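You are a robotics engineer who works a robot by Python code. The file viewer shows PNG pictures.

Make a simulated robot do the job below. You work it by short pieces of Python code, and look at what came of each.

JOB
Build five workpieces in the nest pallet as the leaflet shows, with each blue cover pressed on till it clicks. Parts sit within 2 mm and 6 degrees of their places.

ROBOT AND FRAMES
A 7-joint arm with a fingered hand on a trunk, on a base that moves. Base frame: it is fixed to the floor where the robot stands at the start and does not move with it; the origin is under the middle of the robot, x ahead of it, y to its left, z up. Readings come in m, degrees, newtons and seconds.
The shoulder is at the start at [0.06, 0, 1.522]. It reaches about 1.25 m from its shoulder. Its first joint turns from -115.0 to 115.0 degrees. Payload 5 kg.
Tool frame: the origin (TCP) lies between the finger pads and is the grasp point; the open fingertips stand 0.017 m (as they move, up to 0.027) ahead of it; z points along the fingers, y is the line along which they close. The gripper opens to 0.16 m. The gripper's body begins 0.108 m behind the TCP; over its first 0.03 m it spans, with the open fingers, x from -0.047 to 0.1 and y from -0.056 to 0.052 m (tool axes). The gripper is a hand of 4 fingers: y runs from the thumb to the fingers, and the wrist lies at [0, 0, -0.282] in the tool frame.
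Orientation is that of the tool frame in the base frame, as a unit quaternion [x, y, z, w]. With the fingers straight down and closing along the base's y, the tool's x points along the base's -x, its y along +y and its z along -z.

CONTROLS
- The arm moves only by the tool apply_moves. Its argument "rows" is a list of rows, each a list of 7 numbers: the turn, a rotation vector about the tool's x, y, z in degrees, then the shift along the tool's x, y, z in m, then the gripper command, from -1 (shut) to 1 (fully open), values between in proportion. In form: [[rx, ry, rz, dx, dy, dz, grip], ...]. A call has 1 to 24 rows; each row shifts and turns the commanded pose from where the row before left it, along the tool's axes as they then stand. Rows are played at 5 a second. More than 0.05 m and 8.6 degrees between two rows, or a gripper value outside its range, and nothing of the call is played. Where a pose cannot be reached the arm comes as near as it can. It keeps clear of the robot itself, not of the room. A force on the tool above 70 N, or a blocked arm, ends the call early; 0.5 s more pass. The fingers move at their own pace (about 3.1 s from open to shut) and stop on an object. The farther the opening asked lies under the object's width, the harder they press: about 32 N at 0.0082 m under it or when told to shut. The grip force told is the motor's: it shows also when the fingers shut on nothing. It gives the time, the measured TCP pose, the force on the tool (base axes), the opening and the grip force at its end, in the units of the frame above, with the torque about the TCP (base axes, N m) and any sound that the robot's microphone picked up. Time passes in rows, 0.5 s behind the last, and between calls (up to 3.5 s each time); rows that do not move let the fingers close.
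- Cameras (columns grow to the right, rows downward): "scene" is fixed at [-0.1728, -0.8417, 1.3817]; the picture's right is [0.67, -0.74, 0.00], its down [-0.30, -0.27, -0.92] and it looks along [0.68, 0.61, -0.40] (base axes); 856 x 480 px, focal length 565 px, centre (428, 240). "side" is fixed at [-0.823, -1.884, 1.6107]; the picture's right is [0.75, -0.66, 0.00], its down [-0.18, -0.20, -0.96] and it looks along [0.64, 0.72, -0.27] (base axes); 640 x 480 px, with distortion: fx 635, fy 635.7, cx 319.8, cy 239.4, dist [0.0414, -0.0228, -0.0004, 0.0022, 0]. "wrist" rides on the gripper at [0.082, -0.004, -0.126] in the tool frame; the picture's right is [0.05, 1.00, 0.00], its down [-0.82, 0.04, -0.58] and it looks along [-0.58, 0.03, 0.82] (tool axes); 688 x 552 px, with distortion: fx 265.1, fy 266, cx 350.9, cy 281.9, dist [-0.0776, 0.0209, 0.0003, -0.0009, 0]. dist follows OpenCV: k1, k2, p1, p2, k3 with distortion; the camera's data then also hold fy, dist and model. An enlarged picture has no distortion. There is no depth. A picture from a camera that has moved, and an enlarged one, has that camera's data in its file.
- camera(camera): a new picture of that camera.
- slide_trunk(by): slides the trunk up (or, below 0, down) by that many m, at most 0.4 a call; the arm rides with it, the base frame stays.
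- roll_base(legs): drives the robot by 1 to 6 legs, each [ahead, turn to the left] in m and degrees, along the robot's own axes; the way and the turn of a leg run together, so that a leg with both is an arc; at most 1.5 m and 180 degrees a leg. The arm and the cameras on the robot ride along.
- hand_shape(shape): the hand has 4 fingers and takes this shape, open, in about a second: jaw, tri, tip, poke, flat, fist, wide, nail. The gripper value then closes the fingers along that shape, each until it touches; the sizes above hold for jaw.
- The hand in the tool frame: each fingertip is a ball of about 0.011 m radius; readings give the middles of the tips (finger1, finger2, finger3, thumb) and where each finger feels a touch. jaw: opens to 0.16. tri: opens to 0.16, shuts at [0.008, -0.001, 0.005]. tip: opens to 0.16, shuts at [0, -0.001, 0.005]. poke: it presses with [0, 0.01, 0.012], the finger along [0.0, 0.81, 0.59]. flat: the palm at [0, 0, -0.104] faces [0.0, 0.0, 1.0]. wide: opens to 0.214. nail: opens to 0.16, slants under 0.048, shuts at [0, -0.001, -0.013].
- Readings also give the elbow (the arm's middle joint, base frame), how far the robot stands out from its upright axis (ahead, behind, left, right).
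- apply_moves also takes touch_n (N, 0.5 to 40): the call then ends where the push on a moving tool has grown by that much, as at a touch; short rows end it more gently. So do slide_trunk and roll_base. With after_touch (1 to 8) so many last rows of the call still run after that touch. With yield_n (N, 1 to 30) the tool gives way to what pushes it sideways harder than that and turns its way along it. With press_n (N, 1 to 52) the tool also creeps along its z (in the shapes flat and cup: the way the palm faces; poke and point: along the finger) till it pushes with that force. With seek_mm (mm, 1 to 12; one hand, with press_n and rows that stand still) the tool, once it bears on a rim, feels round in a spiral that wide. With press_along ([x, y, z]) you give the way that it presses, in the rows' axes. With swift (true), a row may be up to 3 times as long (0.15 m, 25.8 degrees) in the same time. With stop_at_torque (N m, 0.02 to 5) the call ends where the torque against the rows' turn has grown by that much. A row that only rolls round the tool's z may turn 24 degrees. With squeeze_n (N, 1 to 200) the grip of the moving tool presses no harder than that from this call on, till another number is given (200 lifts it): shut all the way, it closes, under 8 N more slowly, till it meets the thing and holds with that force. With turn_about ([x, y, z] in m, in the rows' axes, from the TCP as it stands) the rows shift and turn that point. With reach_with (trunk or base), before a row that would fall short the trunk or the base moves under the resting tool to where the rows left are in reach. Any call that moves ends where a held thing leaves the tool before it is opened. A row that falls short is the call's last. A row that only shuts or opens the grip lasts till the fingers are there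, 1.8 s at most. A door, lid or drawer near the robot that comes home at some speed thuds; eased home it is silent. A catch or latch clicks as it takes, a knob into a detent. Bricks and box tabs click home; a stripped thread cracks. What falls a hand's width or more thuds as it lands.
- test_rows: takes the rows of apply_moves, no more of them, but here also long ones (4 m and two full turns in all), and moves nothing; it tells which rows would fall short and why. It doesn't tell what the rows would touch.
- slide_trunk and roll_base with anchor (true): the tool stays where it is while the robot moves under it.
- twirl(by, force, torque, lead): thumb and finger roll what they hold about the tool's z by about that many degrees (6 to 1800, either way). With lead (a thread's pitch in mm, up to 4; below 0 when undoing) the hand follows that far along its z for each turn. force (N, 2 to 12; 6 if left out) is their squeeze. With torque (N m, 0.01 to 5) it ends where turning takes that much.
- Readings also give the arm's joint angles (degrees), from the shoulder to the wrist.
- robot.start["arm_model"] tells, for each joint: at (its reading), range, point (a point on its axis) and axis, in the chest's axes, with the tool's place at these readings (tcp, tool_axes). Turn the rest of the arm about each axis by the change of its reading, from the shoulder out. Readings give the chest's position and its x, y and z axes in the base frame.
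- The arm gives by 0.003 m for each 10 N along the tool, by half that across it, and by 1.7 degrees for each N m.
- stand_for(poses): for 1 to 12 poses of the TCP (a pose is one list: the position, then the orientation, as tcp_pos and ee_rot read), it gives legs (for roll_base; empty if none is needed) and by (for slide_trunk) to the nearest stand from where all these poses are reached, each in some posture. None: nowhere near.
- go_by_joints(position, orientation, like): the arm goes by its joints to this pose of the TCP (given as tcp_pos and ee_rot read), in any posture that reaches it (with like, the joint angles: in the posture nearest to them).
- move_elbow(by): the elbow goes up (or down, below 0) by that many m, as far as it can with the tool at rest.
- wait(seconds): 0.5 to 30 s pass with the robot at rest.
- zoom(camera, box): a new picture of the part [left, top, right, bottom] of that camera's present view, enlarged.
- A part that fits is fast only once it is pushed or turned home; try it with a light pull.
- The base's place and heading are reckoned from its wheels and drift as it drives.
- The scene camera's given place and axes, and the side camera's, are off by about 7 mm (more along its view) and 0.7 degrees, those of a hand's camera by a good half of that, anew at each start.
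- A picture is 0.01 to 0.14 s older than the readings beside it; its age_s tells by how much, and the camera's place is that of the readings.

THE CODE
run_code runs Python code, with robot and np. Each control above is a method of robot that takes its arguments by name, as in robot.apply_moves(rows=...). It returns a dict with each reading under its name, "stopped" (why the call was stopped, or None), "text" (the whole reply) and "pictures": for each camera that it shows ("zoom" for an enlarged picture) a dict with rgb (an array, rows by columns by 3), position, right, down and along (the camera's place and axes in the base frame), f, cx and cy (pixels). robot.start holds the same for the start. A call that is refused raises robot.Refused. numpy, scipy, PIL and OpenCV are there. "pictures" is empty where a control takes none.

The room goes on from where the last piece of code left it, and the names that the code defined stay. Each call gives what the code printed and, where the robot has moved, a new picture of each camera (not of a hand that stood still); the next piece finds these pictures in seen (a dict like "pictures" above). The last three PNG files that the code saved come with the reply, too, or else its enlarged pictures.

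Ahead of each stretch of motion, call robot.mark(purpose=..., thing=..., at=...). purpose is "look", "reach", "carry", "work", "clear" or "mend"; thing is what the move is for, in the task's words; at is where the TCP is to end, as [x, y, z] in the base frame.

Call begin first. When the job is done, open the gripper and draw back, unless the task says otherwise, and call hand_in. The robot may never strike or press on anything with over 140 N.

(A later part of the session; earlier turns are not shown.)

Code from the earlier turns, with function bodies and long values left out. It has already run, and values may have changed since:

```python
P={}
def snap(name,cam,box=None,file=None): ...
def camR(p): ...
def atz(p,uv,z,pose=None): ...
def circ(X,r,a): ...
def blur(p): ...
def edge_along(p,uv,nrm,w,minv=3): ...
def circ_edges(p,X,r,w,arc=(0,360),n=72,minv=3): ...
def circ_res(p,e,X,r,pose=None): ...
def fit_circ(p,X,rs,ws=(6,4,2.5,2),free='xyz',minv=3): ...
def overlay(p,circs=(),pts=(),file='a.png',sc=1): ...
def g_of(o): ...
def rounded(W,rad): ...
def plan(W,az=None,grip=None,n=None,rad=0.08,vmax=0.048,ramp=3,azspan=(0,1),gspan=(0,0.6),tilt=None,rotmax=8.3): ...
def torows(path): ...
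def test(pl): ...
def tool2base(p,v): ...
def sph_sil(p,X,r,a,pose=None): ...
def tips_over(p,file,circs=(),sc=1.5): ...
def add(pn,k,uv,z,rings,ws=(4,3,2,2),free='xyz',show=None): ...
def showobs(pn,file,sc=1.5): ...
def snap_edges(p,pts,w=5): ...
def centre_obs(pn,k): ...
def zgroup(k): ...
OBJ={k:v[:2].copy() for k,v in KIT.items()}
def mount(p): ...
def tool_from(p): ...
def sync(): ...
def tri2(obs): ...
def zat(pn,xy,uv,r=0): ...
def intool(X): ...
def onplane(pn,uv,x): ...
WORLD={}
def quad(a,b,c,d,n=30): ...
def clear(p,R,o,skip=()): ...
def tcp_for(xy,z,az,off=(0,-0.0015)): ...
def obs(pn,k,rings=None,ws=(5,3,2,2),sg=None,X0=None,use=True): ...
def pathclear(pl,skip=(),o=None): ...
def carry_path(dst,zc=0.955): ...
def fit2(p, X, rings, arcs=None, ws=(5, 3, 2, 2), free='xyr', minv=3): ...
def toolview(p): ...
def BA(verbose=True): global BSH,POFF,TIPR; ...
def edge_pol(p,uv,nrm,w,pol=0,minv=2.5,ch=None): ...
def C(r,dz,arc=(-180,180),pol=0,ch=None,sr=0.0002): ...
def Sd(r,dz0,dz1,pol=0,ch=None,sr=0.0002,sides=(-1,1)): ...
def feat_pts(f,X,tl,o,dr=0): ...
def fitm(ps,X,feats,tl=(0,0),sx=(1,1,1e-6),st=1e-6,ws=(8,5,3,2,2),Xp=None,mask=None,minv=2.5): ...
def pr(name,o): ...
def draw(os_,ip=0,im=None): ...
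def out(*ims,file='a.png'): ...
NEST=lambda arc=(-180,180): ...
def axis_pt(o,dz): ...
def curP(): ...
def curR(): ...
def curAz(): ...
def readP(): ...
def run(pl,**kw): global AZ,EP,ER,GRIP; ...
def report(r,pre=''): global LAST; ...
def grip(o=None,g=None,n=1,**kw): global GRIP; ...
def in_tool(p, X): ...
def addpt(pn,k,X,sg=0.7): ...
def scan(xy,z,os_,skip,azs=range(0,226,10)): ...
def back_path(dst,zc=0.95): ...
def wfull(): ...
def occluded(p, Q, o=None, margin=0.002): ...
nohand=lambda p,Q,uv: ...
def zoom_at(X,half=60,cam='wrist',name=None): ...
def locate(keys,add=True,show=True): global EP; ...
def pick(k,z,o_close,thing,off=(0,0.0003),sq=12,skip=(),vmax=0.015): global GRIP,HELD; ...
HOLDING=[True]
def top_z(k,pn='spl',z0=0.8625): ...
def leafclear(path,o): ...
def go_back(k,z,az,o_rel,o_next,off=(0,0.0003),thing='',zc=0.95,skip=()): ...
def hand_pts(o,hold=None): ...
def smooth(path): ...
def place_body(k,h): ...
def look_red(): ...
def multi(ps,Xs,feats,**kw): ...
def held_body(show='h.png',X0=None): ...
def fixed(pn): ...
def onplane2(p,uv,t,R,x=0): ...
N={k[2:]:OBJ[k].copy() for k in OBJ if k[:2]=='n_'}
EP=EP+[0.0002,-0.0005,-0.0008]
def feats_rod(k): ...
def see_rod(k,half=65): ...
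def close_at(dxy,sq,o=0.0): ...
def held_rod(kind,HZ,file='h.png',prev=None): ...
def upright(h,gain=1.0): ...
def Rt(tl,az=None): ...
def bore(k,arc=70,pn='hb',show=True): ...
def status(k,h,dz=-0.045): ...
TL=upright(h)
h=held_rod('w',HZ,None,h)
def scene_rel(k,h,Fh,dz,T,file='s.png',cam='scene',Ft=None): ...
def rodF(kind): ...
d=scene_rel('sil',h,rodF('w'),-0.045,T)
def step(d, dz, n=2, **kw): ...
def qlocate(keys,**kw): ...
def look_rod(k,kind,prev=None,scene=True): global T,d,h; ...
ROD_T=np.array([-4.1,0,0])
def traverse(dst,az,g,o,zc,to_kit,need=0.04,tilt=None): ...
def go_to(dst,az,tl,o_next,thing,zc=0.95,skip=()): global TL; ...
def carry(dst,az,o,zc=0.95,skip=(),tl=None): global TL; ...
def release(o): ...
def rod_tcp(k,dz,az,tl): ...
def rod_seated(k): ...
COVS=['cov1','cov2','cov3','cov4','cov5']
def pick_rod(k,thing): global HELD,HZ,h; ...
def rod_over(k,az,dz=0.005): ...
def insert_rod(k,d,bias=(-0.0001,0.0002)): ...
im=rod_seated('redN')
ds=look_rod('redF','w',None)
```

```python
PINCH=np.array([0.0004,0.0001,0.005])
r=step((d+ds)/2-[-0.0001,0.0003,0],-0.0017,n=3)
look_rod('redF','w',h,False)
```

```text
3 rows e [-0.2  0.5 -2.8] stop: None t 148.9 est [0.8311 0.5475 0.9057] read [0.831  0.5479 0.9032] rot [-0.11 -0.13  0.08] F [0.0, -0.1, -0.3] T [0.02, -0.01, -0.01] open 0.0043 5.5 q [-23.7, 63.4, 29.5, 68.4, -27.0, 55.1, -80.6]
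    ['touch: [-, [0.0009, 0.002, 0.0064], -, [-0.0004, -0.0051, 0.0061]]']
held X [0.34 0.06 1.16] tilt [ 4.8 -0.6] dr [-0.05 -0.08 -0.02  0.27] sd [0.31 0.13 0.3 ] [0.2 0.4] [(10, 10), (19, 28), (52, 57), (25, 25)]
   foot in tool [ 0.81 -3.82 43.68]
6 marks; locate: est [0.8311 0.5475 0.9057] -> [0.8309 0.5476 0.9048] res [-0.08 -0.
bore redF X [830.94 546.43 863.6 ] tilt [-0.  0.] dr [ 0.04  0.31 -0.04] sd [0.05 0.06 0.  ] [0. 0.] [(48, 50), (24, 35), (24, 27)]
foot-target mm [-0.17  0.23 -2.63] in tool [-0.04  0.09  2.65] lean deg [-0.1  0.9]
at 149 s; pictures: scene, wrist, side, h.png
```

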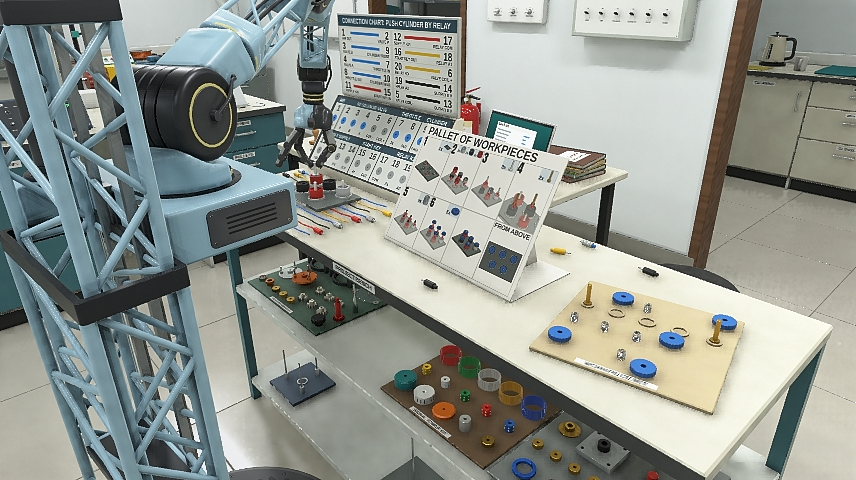

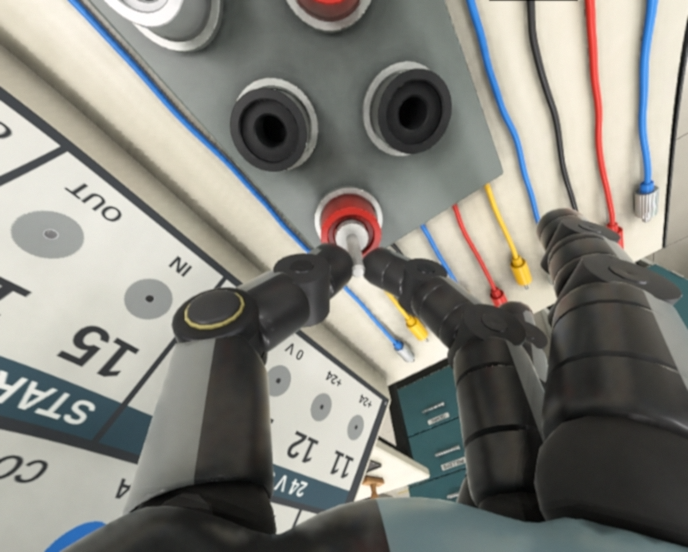

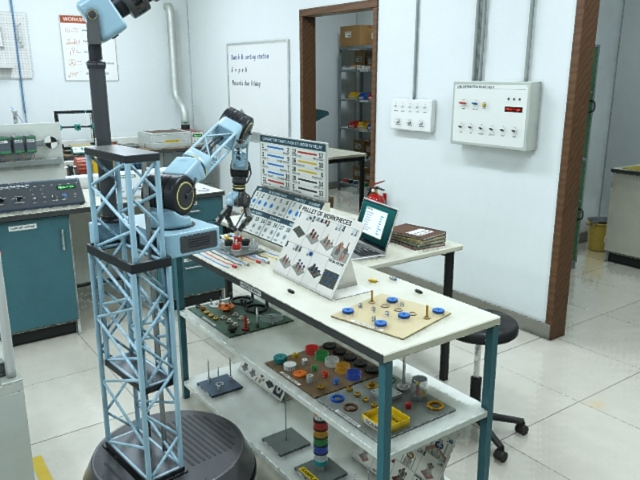

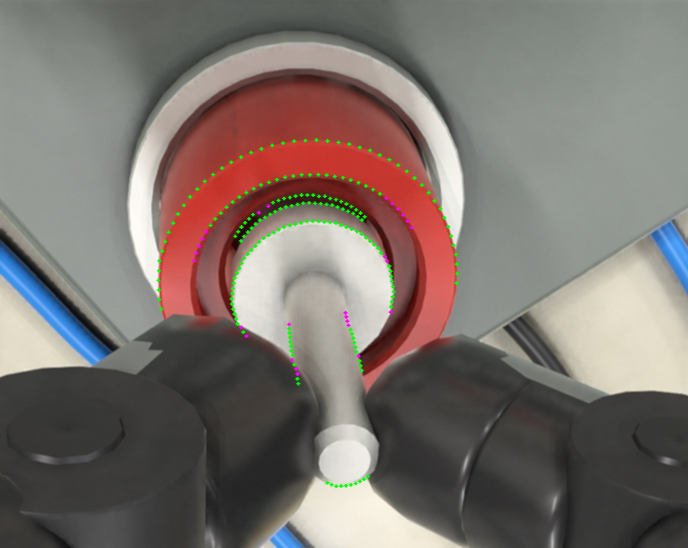

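```python
insert_rod('redF',d)
WORLD['R_redF']=(N['redF'],0.004,0.884)
def scan2(name,pt,tl,os_,skip,azs):
    print(name,' '.join('%d:%d'%(a,min(clear(np.r_[pt[:2],pt[2]+dz]-Rt(tl,a).apply(PINCH),Rt(tl,a),o,skip)[0] for dz in(0,0.015,0.03,0.06) for o in os_)) for a in azs))
HOLDING[0]=True
for k in ['br2','br1']: scan2(k,np.r_[OBJ[k],0.869],ROD_T,(0.024,0.008),[k],range(20,221,10))
for k in ['blkF','blkN']: scan2(k,np.r_[N[k],0.879],ROD_T,(0.022,0.008),['B_'+k,'ring_'+k],range(120,291,10))
```

```text
8 rows e [-1.3 -1.3 -0.2] stop: stopped in row 8: the force on the tool changed by as much as was asked; the commanded pose now lies on the row's line, as far along as the tool got t 151.1 est [0.8309 0.5476 0.8835] read [0.8296 0.5463 0.8835] rot [-0.03 -0.16  0.  ] F [1.0, 0.0, 1.6] T [-0.03, 0.01, -0.01] open 0.0041 4.9 q [-23.9, 64.7, 29.0, 68.5, -27.4, 53.7, -80.4]
    ['touch: [-, [0.0013, 0.0025, 0.0064], -, [0.0008, -0.007, 0.0084]]', "stopped in row 8: the force on the tool changed by as much as was asked; the commanded pose now lies on the row's line, as far along as the tool got"]
br2 20:27 30:25 40:24 50:24 60:26 70:27 80:26 90:26 100:26 110:26 120:27 130:30 140:31 150:22 160:24 170:33 180:23 190:23 200:21 210:24 220:26
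br1 20:18 30:17 40:7 50:0 60:-5 70:-7 80:0 90:12 100:24 110:25 120:15 130:7 140:1 150:-2 160:-2 170:0 180:-2 190:-2 200:-1 210:3 220:10
blkF 120:17 130:22 140:15 150:8 160:8 170:14 180:12 190:7 200:10 210:12 220:11 230:13 240:13 250:11 260:12 270:6 280:7 290:14
blkN 120:10 130:5 140:10 150:17 160:23 170:22 180:22 190:24 200:26 210:27 220:25 230:25 240:25 250:26 260:28 270:27 280:25 290:23
at 151 s; pictures: scene, wrist, side, a.png
```

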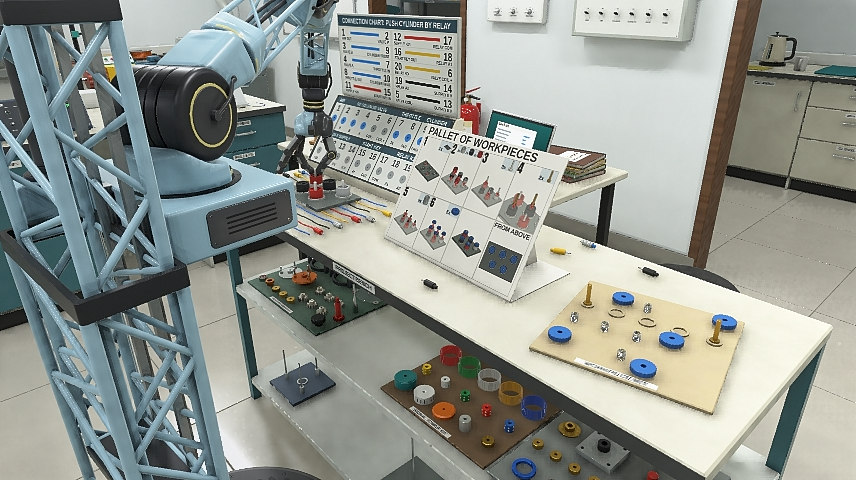

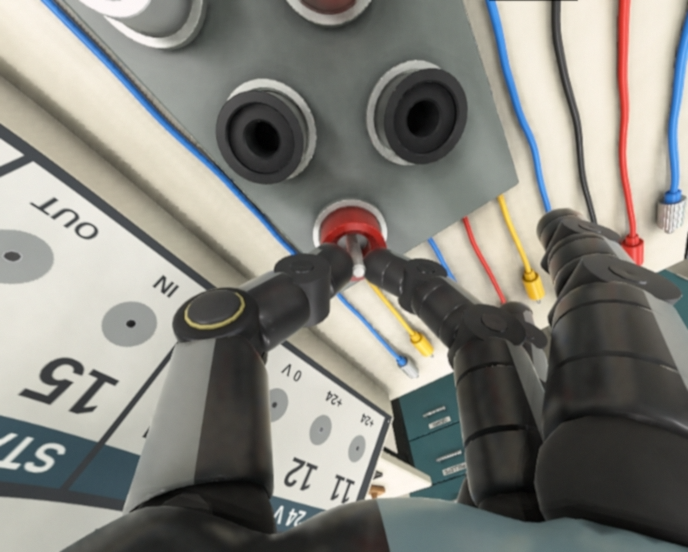

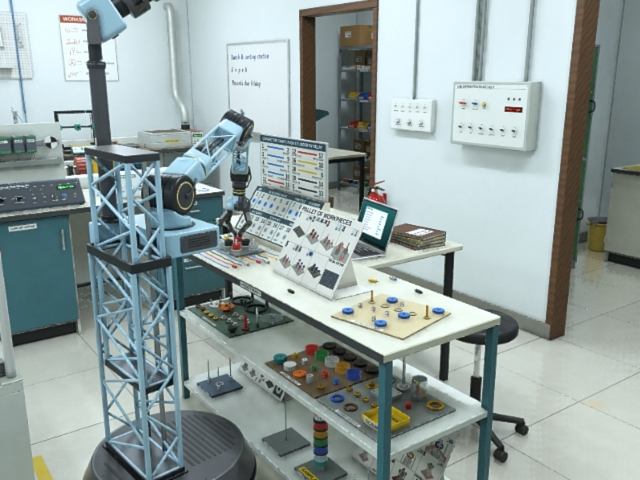

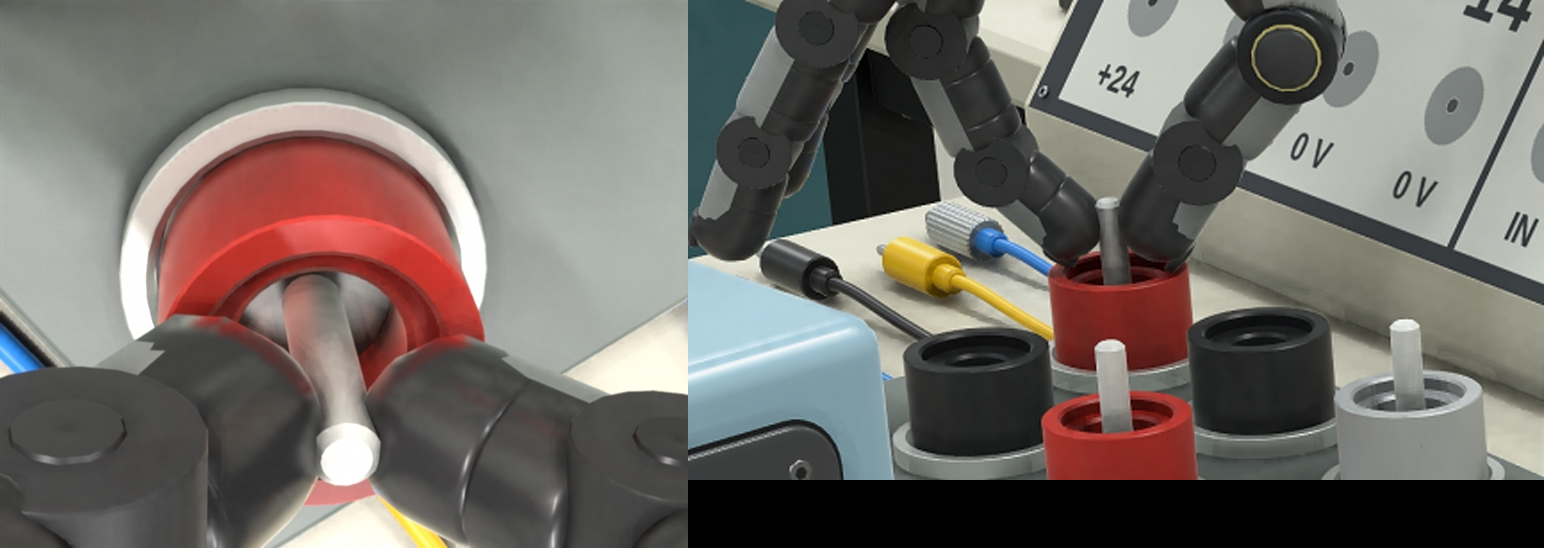

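```python
EP[:2]+= [-0.0008,-0.0005]
release(0.020)
r=go_to(rod_tcp('br2',0.012,140,ROD_T),140,ROD_T,0.024,'brass piston',skip=['R_redF','B_redF','br2'])
im=rod_seated('redF');qlocate(COVS);v=see_rod('br2');out(im)
```

```text
grip stop: None t 152.6 est [0.8301 0.5471 0.8835] read [0.8296 0.5463 0.8832] rot [-0.08 -0.14  0.  ] F [0.2, 0.2, -0.3] T [0.0, 0.0, 0.01] open 0.0246 0.1 q [-23.9, 64.7, 29.0, 68.5, -27.4, 53.7, -80.4]
    ['mean force: [-0.09, 0.21, 0.88]']
    tips [[0.0307, 0.1169, -0.0078], [-0.0006, 0.0199, 0.006], [-0.0301, 0.1233, -0.0136], [0.0002, -0.0272, 0.0037]]
path 1.384 via [0.66, 0.13] [0.56, -0.45] (0.35, 0.85) fixture clearance 0.0441
clearance (np.float64(24.3), 'ring_redF')
24 rows swift e [ 0.4 -3.3 -2.3] stop: None t 158.0 est [ 0.7483 -0.6597  0.8839] read [ 0.7483 -0.6598  0.8839] rot [-0.21  0.15  0.07] F [-0.5, 0.0, -0.7] T [0.0, -0.01, 0.01] open 0.0246 0.0 q [45.7, 64.7, -11.4, 61.7, 17.4, 56.3, -110.6]
rod redF X [831.08 545.99 883.49] tilt [-0.3 -0.5] dr [ 0.07  0.03 -0.03] sd [0.27 0.34 0.18] [1.5 1.2] [(27, 28), (11, 20), (15, 15)]
2 marks; locate: est [ 0.7483 -0.6597  0.8839] -> [ 0.7482 -0.6598  0.8844] res [-0.
br2 X [ 748.11 -655.88  875.  ] tilt [0.1 0.1] dr [ 0.05 -0.04 -0.12] sd [0.18 0.09 0.29] [0.1 0.2] [(17, 17), (28, 28), (47, 55)]
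rod top in tool [2.79 1.88 9.9 ] vs map [2.75 2.   9.91]
at 158 s; pictures: scene, wrist, side, h.png, a.png
```

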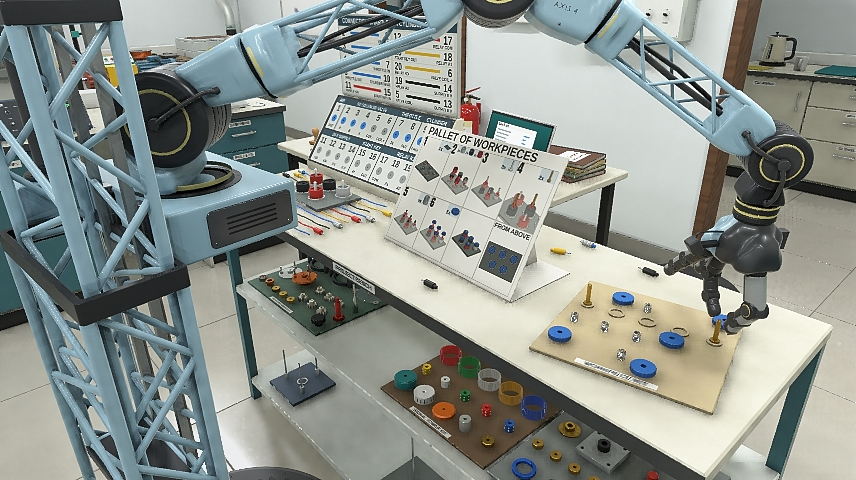

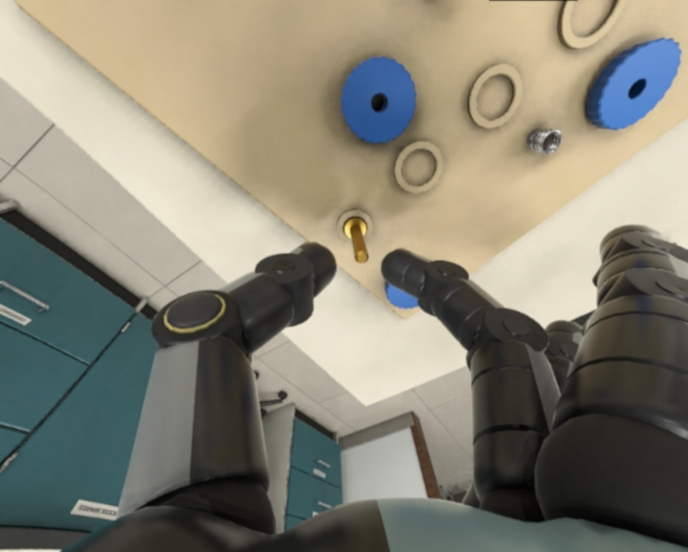

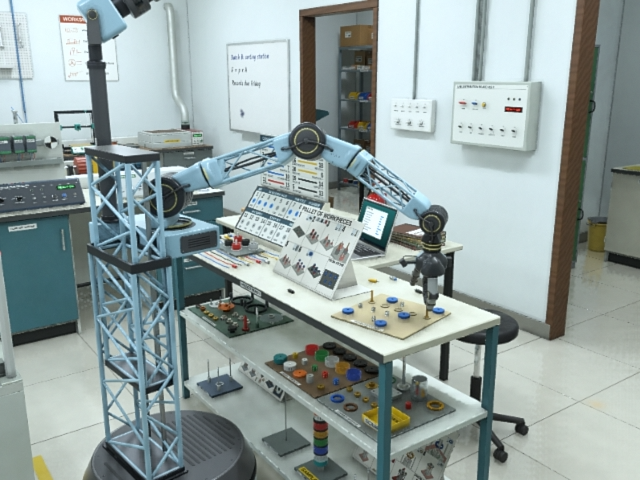

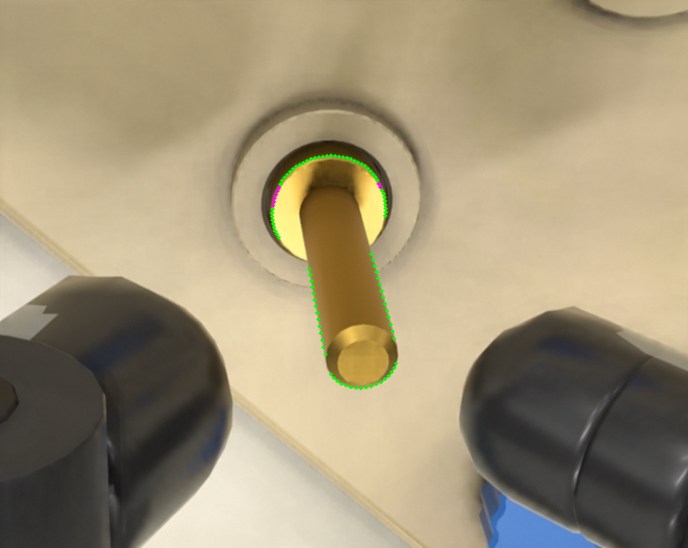

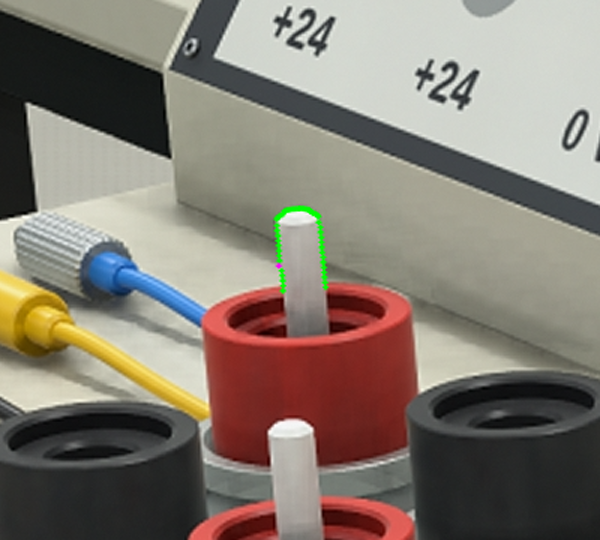

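```python
pick_rod('br2','brass piston')
```

```text
3 rows e [-0.4  0.7  0.4] stop: None t 159.1 est [ 0.7478 -0.6564  0.8742] read [ 0.7474 -0.6558  0.8746] rot [-0.17  0.13  0.09] F [0.0, 0.6, 0.6] T [0.0, 0.02, -0.03] open 0.0209 4.9 q [45.6, 64.9, -11.1, 62.5, 17.5, 55.1, -110.7]
2 marks; locate: est [ 0.7478 -0.6564  0.8742] -> [ 0.7478 -0.6553  0.8735] res [-0.
br2 X [ 747.34 -654.56  875.86] tilt [-0.  0.] dr [-0.02 -0.07 -0.16] sd [0.19 0.1  0.29] [0.1 0.2] [(17, 17), (28, 28), (46, 55)]
rod top in tool [ 0.27  0.58 -1.18] vs map [-0.37 -0.37 -1.27]
off [-0.1273  0.0882]
1 rows e [-0.4 -0.5  1.1] stop: None t 160.6 est [ 0.7478 -0.6554  0.8735] read [ 0.7474 -0.6558  0.8746] rot [-0.16  0.13  0.09] F [0.6, -0.2, 0.0] T [-0.01, 0.04, 0.03] open 0.004 4.7 q [45.6, 65.0, -11.1, 62.5, 17.5, 55.2, -110.7]
    ['mean force: [-0.01, 0.15, 0.1]', 'touch: [-, [-0.0006, 0.0023, 0.006], -, [-0.001, -0.0048, 0.005]]']
    tips [[0.0302, 0.1139, -0.0059], [0.0001, 0.0108, 0.0058], [-0.0302, 0.1131, -0.0046], [0.0, -0.0156, 0.004]]
2 marks; locate: est [ 0.7478 -0.6554  0.8735] -> [ 0.7478 -0.6553  0.8734] res [-0.
HZ 0.0013703195600266096
held X [0.2  0.85 1.34] tilt [3.  0.2] dr [ 0.02 -0.08 -0.14 -0.12] sd [0.32 0.11 0.3 ] [0.2 0.4] [(10, 10), (25, 28), (52, 57), (18, 25)]
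   foot in tool [ 0.07 -3.2  43.6 ]
at 161 s; pictures: scene, wrist, side, h.png
```

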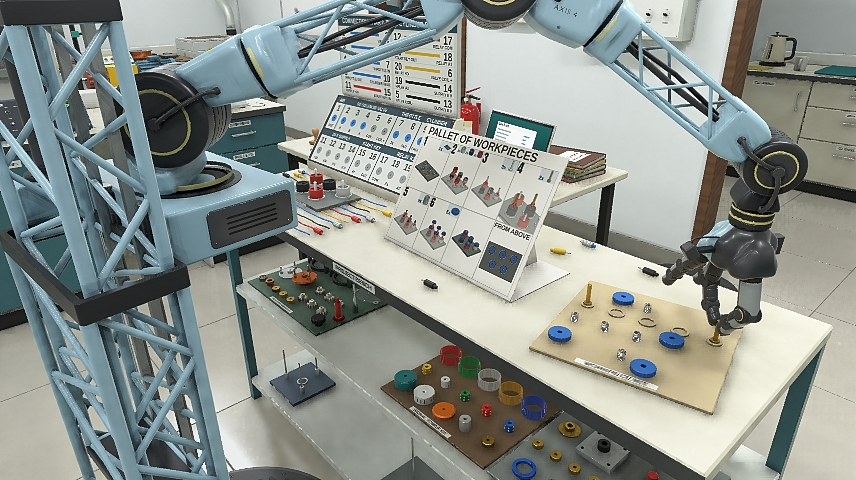

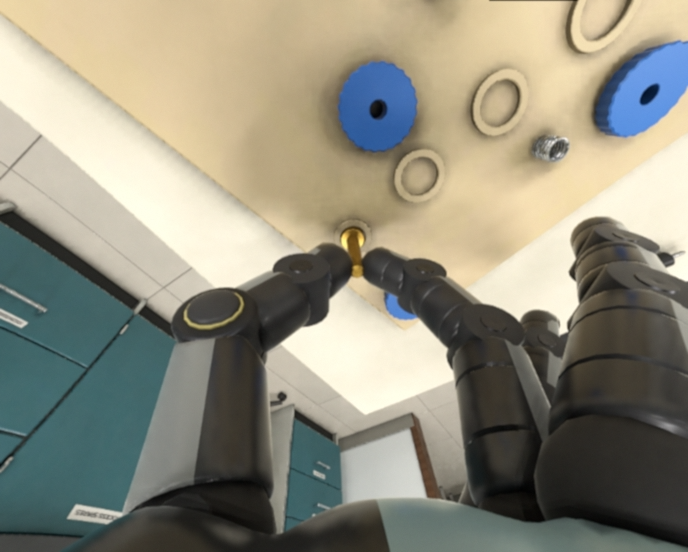

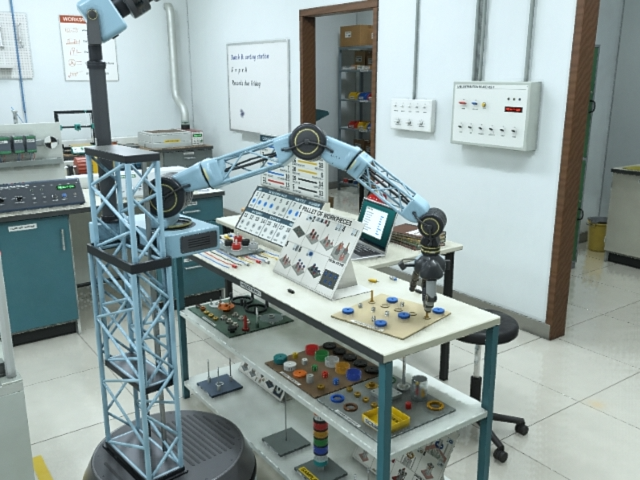

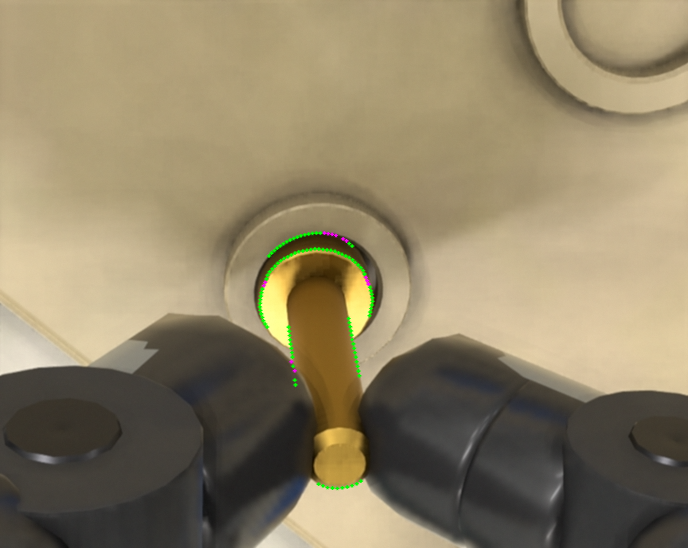

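```python
HZ=0.0008;h['tl']=np.array([0.075,0]);h['X']=np.array([0,0.0005,HZ])
r=carry(rod_over('blkF',235,0.004),235,0.008,zc=0.962)
ds=look_rod('blkF','b',None)
```

```text
path 1.301 via [0.59, -0.45] [0.66, 0.13] (0.15, 0.65) fixture clearance 0.0406
clearance (np.float64(25.6), 'B_blkF')
24 rows swift e [0.5 0.7 1.1] stop: None t 165.9 est [0.8211 0.4718 0.9129] read [0.8211 0.4718 0.9129] rot [0.06 0.12 0.25] F [0.9, 0.9, 0.4] T [0.01, -0.04, -0.02] open 0.005 3.0 q [-29.2, 54.5, 10.2, 79.5, -6.1, 48.1, -105.4]
    ['touch: [-, [-0.0011, 0.0025, 0.0061], -, [-0.0002, -0.0048, 0.0045]]']
    tips [[0.0297, 0.1045, -0.0004], [0.0, 0.0116, 0.007], [-0.0299, 0.111, -0.003], [-0.0005, -0.0156, 0.0037]]
held X [-0.93  0.5   0.8 ] tilt [ 4.5 -0.1] dr [-0.03 -0.07 -0.13  0.2 ] sd [0.33 0.13 0.3 ] [0.2 0.4] [(5, 10), (22, 28), (52, 57), (25, 25)]
   foot in tool [-0.86 -4.01 44.06]
9 marks; locate: est [0.8211 0.4718 0.9129] -> [0.8211 0.4726 0.9138] res [ 0.2  -0.
bore blkF X [821.32 471.04 863.6 ] tilt [0. 0.] dr [ 0.02  0.35 -0.18] sd [0.04 0.06 0.  ] [0. 0.] [(50, 50), (28, 35), (27, 27)]
foot-target mm [0.96 1.61 6.02] in tool [-1.87  0.57 -5.99] lean deg [-0.3  0.3]
scene: target [(26, 42), (29, 30), (22, 28)] [ 0.2 -0.1 -0. ] held [(28, 28), (24, 24), (28, 28), (0, 30), (30, 30)] -> foot-target [1.13 2.1  4.97] px res [ 0.4 -0.1]
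at 166 s; pictures: scene, wrist, side, h.png, s.png
```

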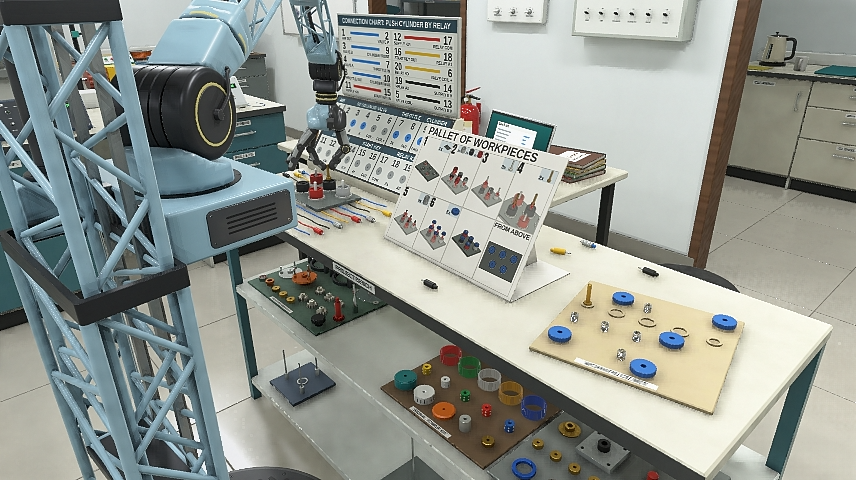

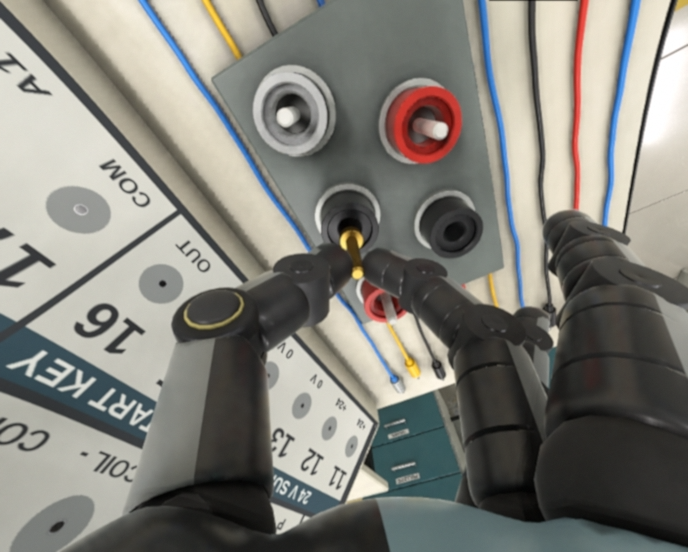

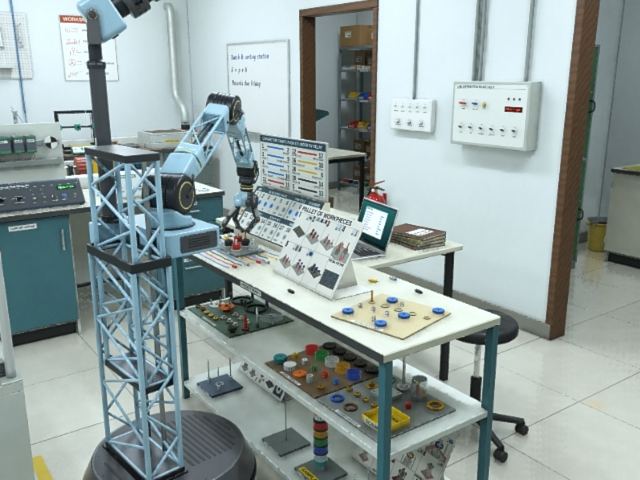

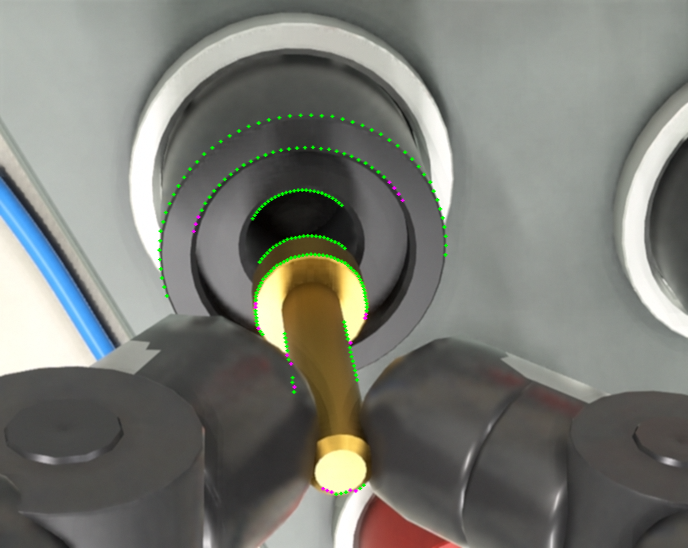

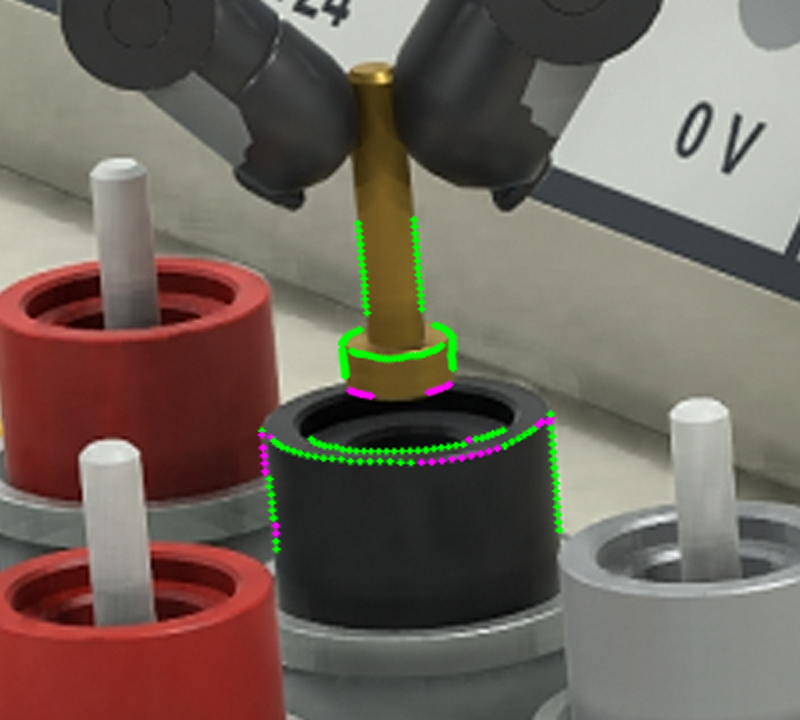

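```python
HZ=0.0004
r=step(0.4*d+0.6*ds-[-0.0001,0.0002,0],-0.0017,n=3)
look_rod('blkF','b',h,False)
```

```text
3 rows e [-0.7 -0.1 -0.1] stop: None t 166.9 est [0.8199 0.4708 0.9067] read [0.8193 0.4707 0.9066] rot [0.01 0.09 0.15] F [-0.2, -0.4, 0.0] T [-0.02, -0.04, 0.0] open 0.005 3.4 q [-29.2, 54.8, 10.2, 79.9, -6.2, 47.4, -105.4]
    ['touch: [-, [-0.0007, 0.0035, 0.0061], -, [-0.0013, -0.0056, 0.0046]]']
held X [-1.1  0.4  0.4] tilt [ 4.5 -0.1] dr [-0.05 -0.04 -0.12  0.18] sd [0.32 0.14 0.3 ] [0.2 0.4] [(7, 10), (21, 28), (57, 57), (25, 25)]
   foot in tool [-1.04 -3.96 44.46]
8 marks; locate: est [0.8199 0.4708 0.9067] -> [0.8195 0.4714 0.907 ] res [ 0.28  0.
bore blkF X [821.31 471.16 863.6 ] tilt [0. 0.] dr [ 0.02  0.34 -0.16] sd [0.05 0.07 0.  ] [0. 0.] [(41, 50), (27, 35), (27, 27)]
foot-target mm [-0.66  0.56 -1.19] in tool [-0.08  0.78  1.25] lean deg [-0.3  0.3]
at 167 s; pictures: scene, wrist, side, h.png
```

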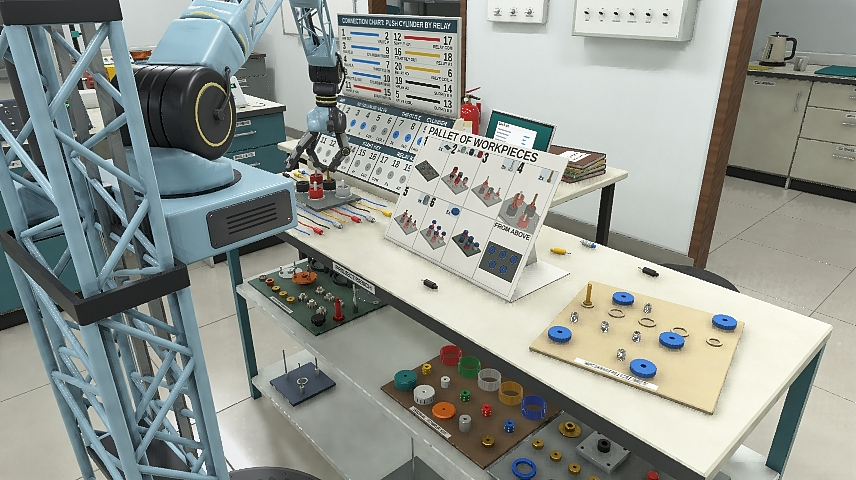

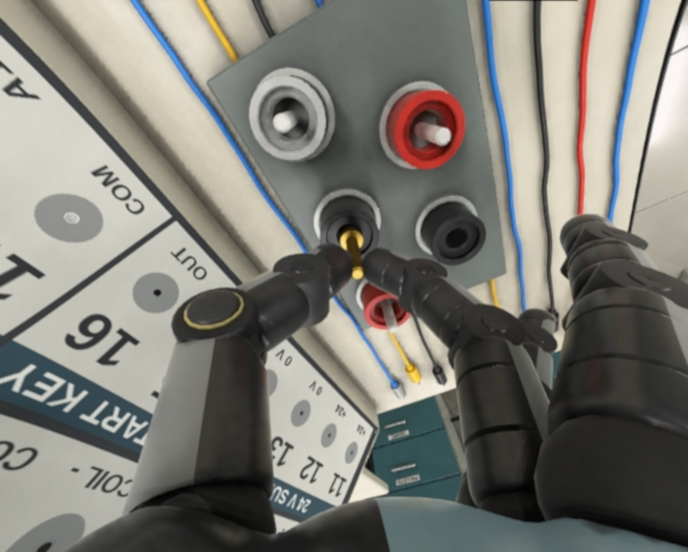

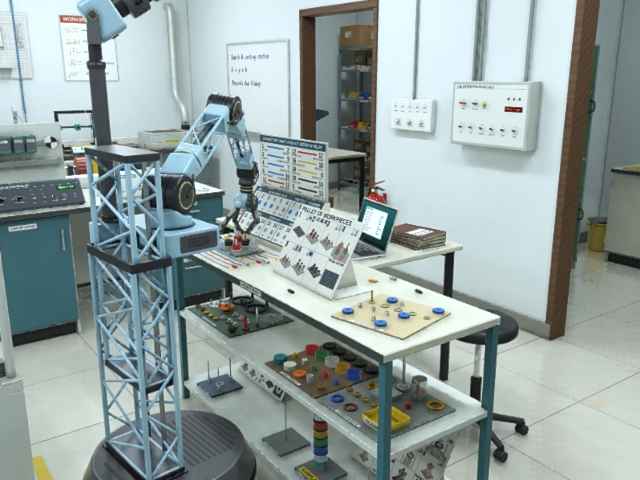

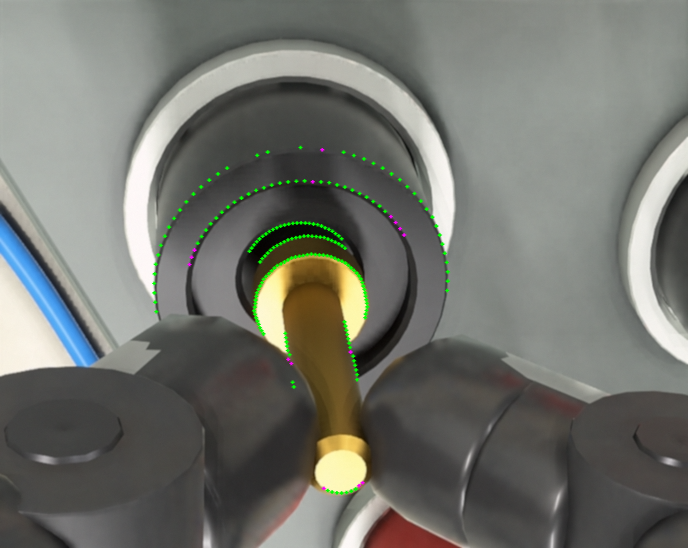

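```python
def insert_rod(k,d,bias=(0,0)):
    t=EP+np.r_[-d[:2]+bias,0];zf=0.8855
    path,az=plan([np.r_[t[:2],EP[2]-0.0008],np.r_[t[:2],zf]],vmax=0.004,ramp=2.5,tilt=TL,rad=0.0005)
    r=run((path,az),touch_n=3.5)
    snap('pl','wrist',[298,180,418,290]);pn=zoom_at(np.r_[N[k],0.872],40,'scene');out(P['pl']['rgb'],P[pn]['rgb'])
insert_rod('blkF',d)
```

```text
8 rows e [ 0.9 -0.8 -0.2] stop: None t 169.0 est [0.8203 0.4707 0.8855] read [0.8211 0.47   0.8853] rot [ 0.1  -0.05  0.2 ] F [-0.3, 1.1, -1.1] T [-0.02, 0.03, -0.04] open 0.0051 2.7 q [-29.1, 56.5, 10.2, 79.6, -6.5, 46.0, -105.3]
    ['touch: [-, [-0.0002, 0.0028, 0.0061], -, [-0.0005, -0.0049, 0.0037]]']
at 169 s; pictures: scene, wrist, side, a.png
```

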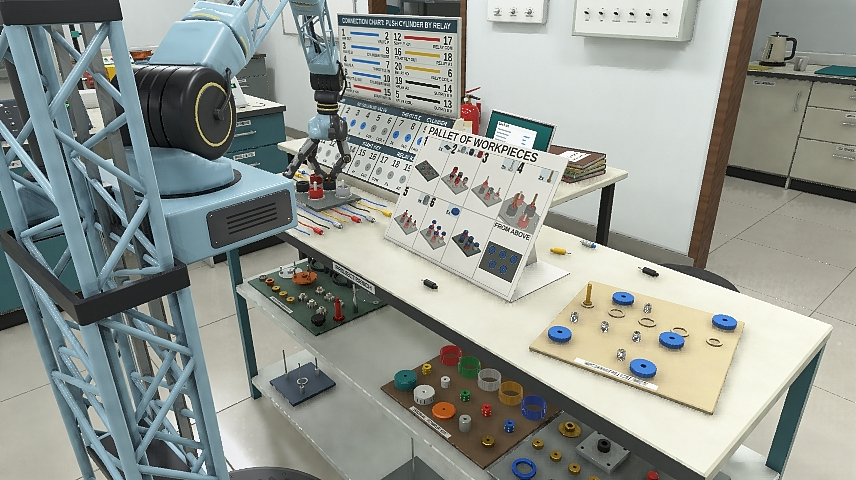

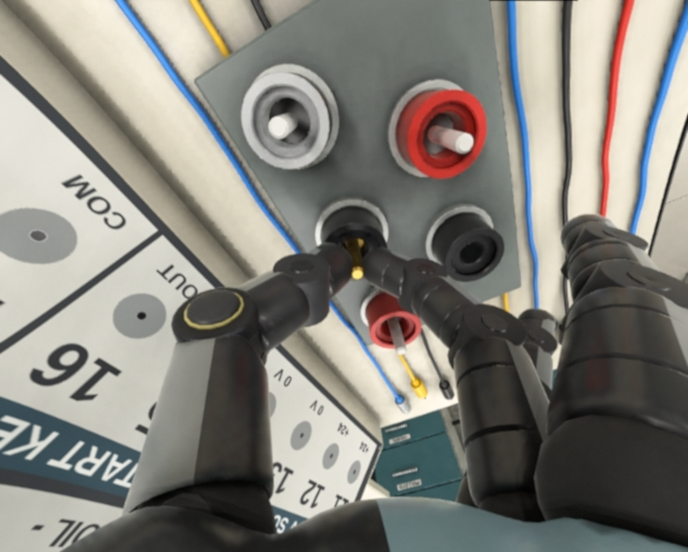

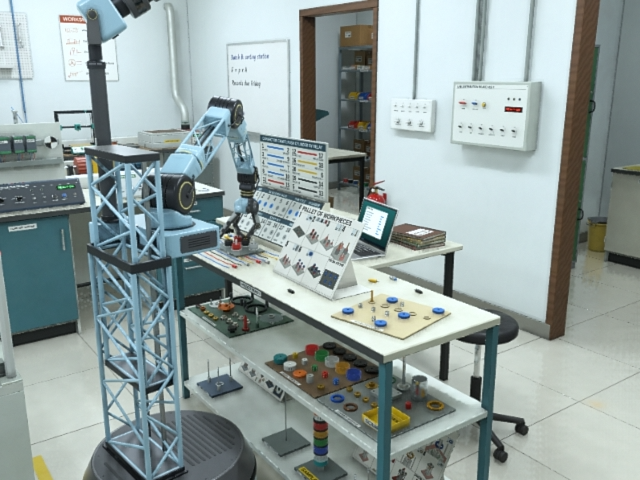

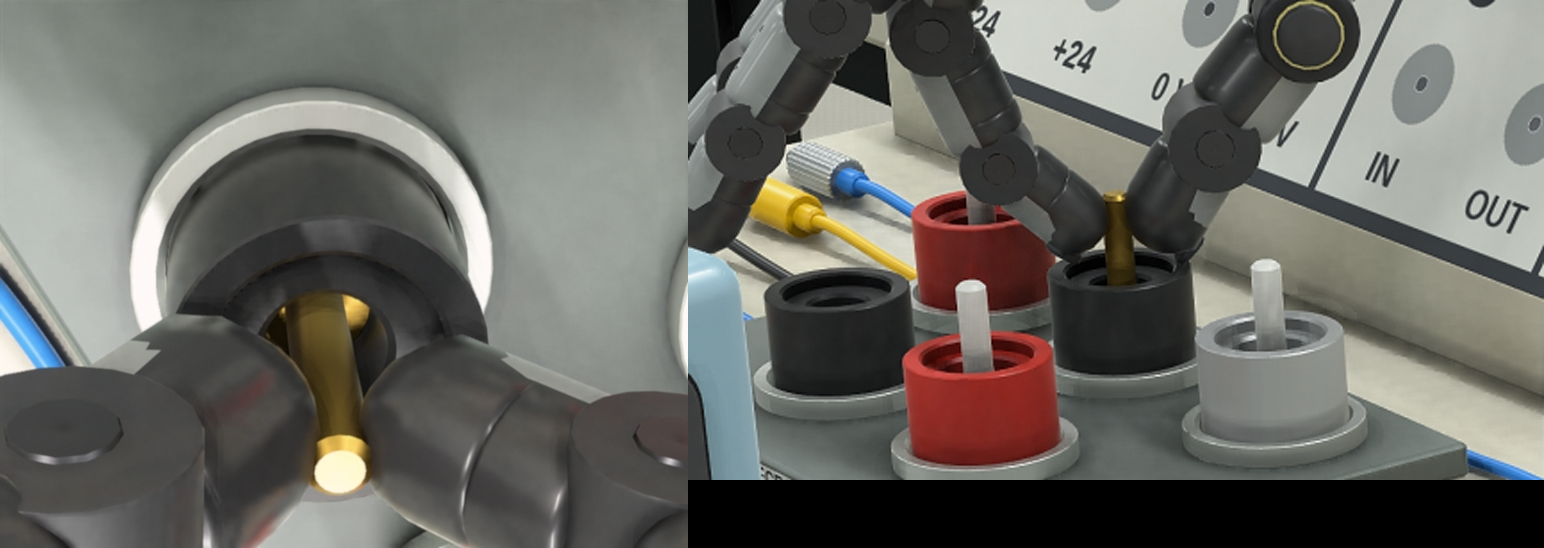

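```python
release(0.020);WORLD['R_blkF']=(N['blkF'],0.004,0.884)
r=go_to(rod_tcp('br1',0.012,104,ROD_T),104,ROD_T,0.024,'brass piston',skip=['R_blkF','B_blkF','br1'])
im=rod_seated('blkF');qlocate(COVS);v=see_rod('br1');out(im)
```

```text
grip stop: None t 170.7 est [0.8203 0.4707 0.8855] read [0.821  0.4701 0.8854] rot [ 0.09 -0.05  0.19] F [-0.2, 0.1, -0.6] T [-0.01, -0.04, 0.0] open 0.0185 0.0 q [-29.1, 56.5, 10.2, 79.5, -6.5, 46.0, -105.3]
    ['mean force: [-0.11, 0.22, -0.21]']
    tips [[0.0304, 0.1255, -0.0149], [0.0, 0.0192, 0.0071], [-0.0296, 0.1196, -0.0106], [-0.0004, -0.0216, 0.0046]]
path 1.201 via [0.66, 0.22] [0.53, -0.45] (0.35, 0.85) fixture clearance 0.0316
clearance (np.float64(25.8), 'ring_blkF')
24 rows swift e [-2.2 -0.4 -1.2] stop: None t 176.0 est [ 0.7179 -0.4344  0.885 ] read [ 0.7178 -0.4345  0.885 ] rot [-0.16  0.05  0.32] F [0.0, 0.0, 0.1] T [-0.01, 0.03, -0.03] open 0.0225 0.1 q [28.8, 47.6, -16.4, 102.0, 29.6, 32.5, -78.7]
rod blkF X [821.42 470.55 883.6 ] tilt [ 0.1 -0.4] dr [-0.1   0.02 -0.05] sd [0.27 0.33 0.18] [1.5 1.2] [(28, 28), (12, 20), (15, 15)]
3 marks; locate: est [ 0.7179 -0.4344  0.885 ] -> [ 0.7177 -0.4343  0.8855] res [-0.
br1 X [ 719.82 -432.6   874.07] tilt [-0.1 -0. ] dr [-0.06 -0.04 -0.14] sd [0.11 0.18 0.29] [0.2 0.1] [(6, 17), (28, 28), (52, 55)]
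rod top in tool [ 0.22  2.15 11.05] vs map [ 0.03  1.93 10.96]
at 176 s; pictures: scene, wrist, side, h.png, a.png
```

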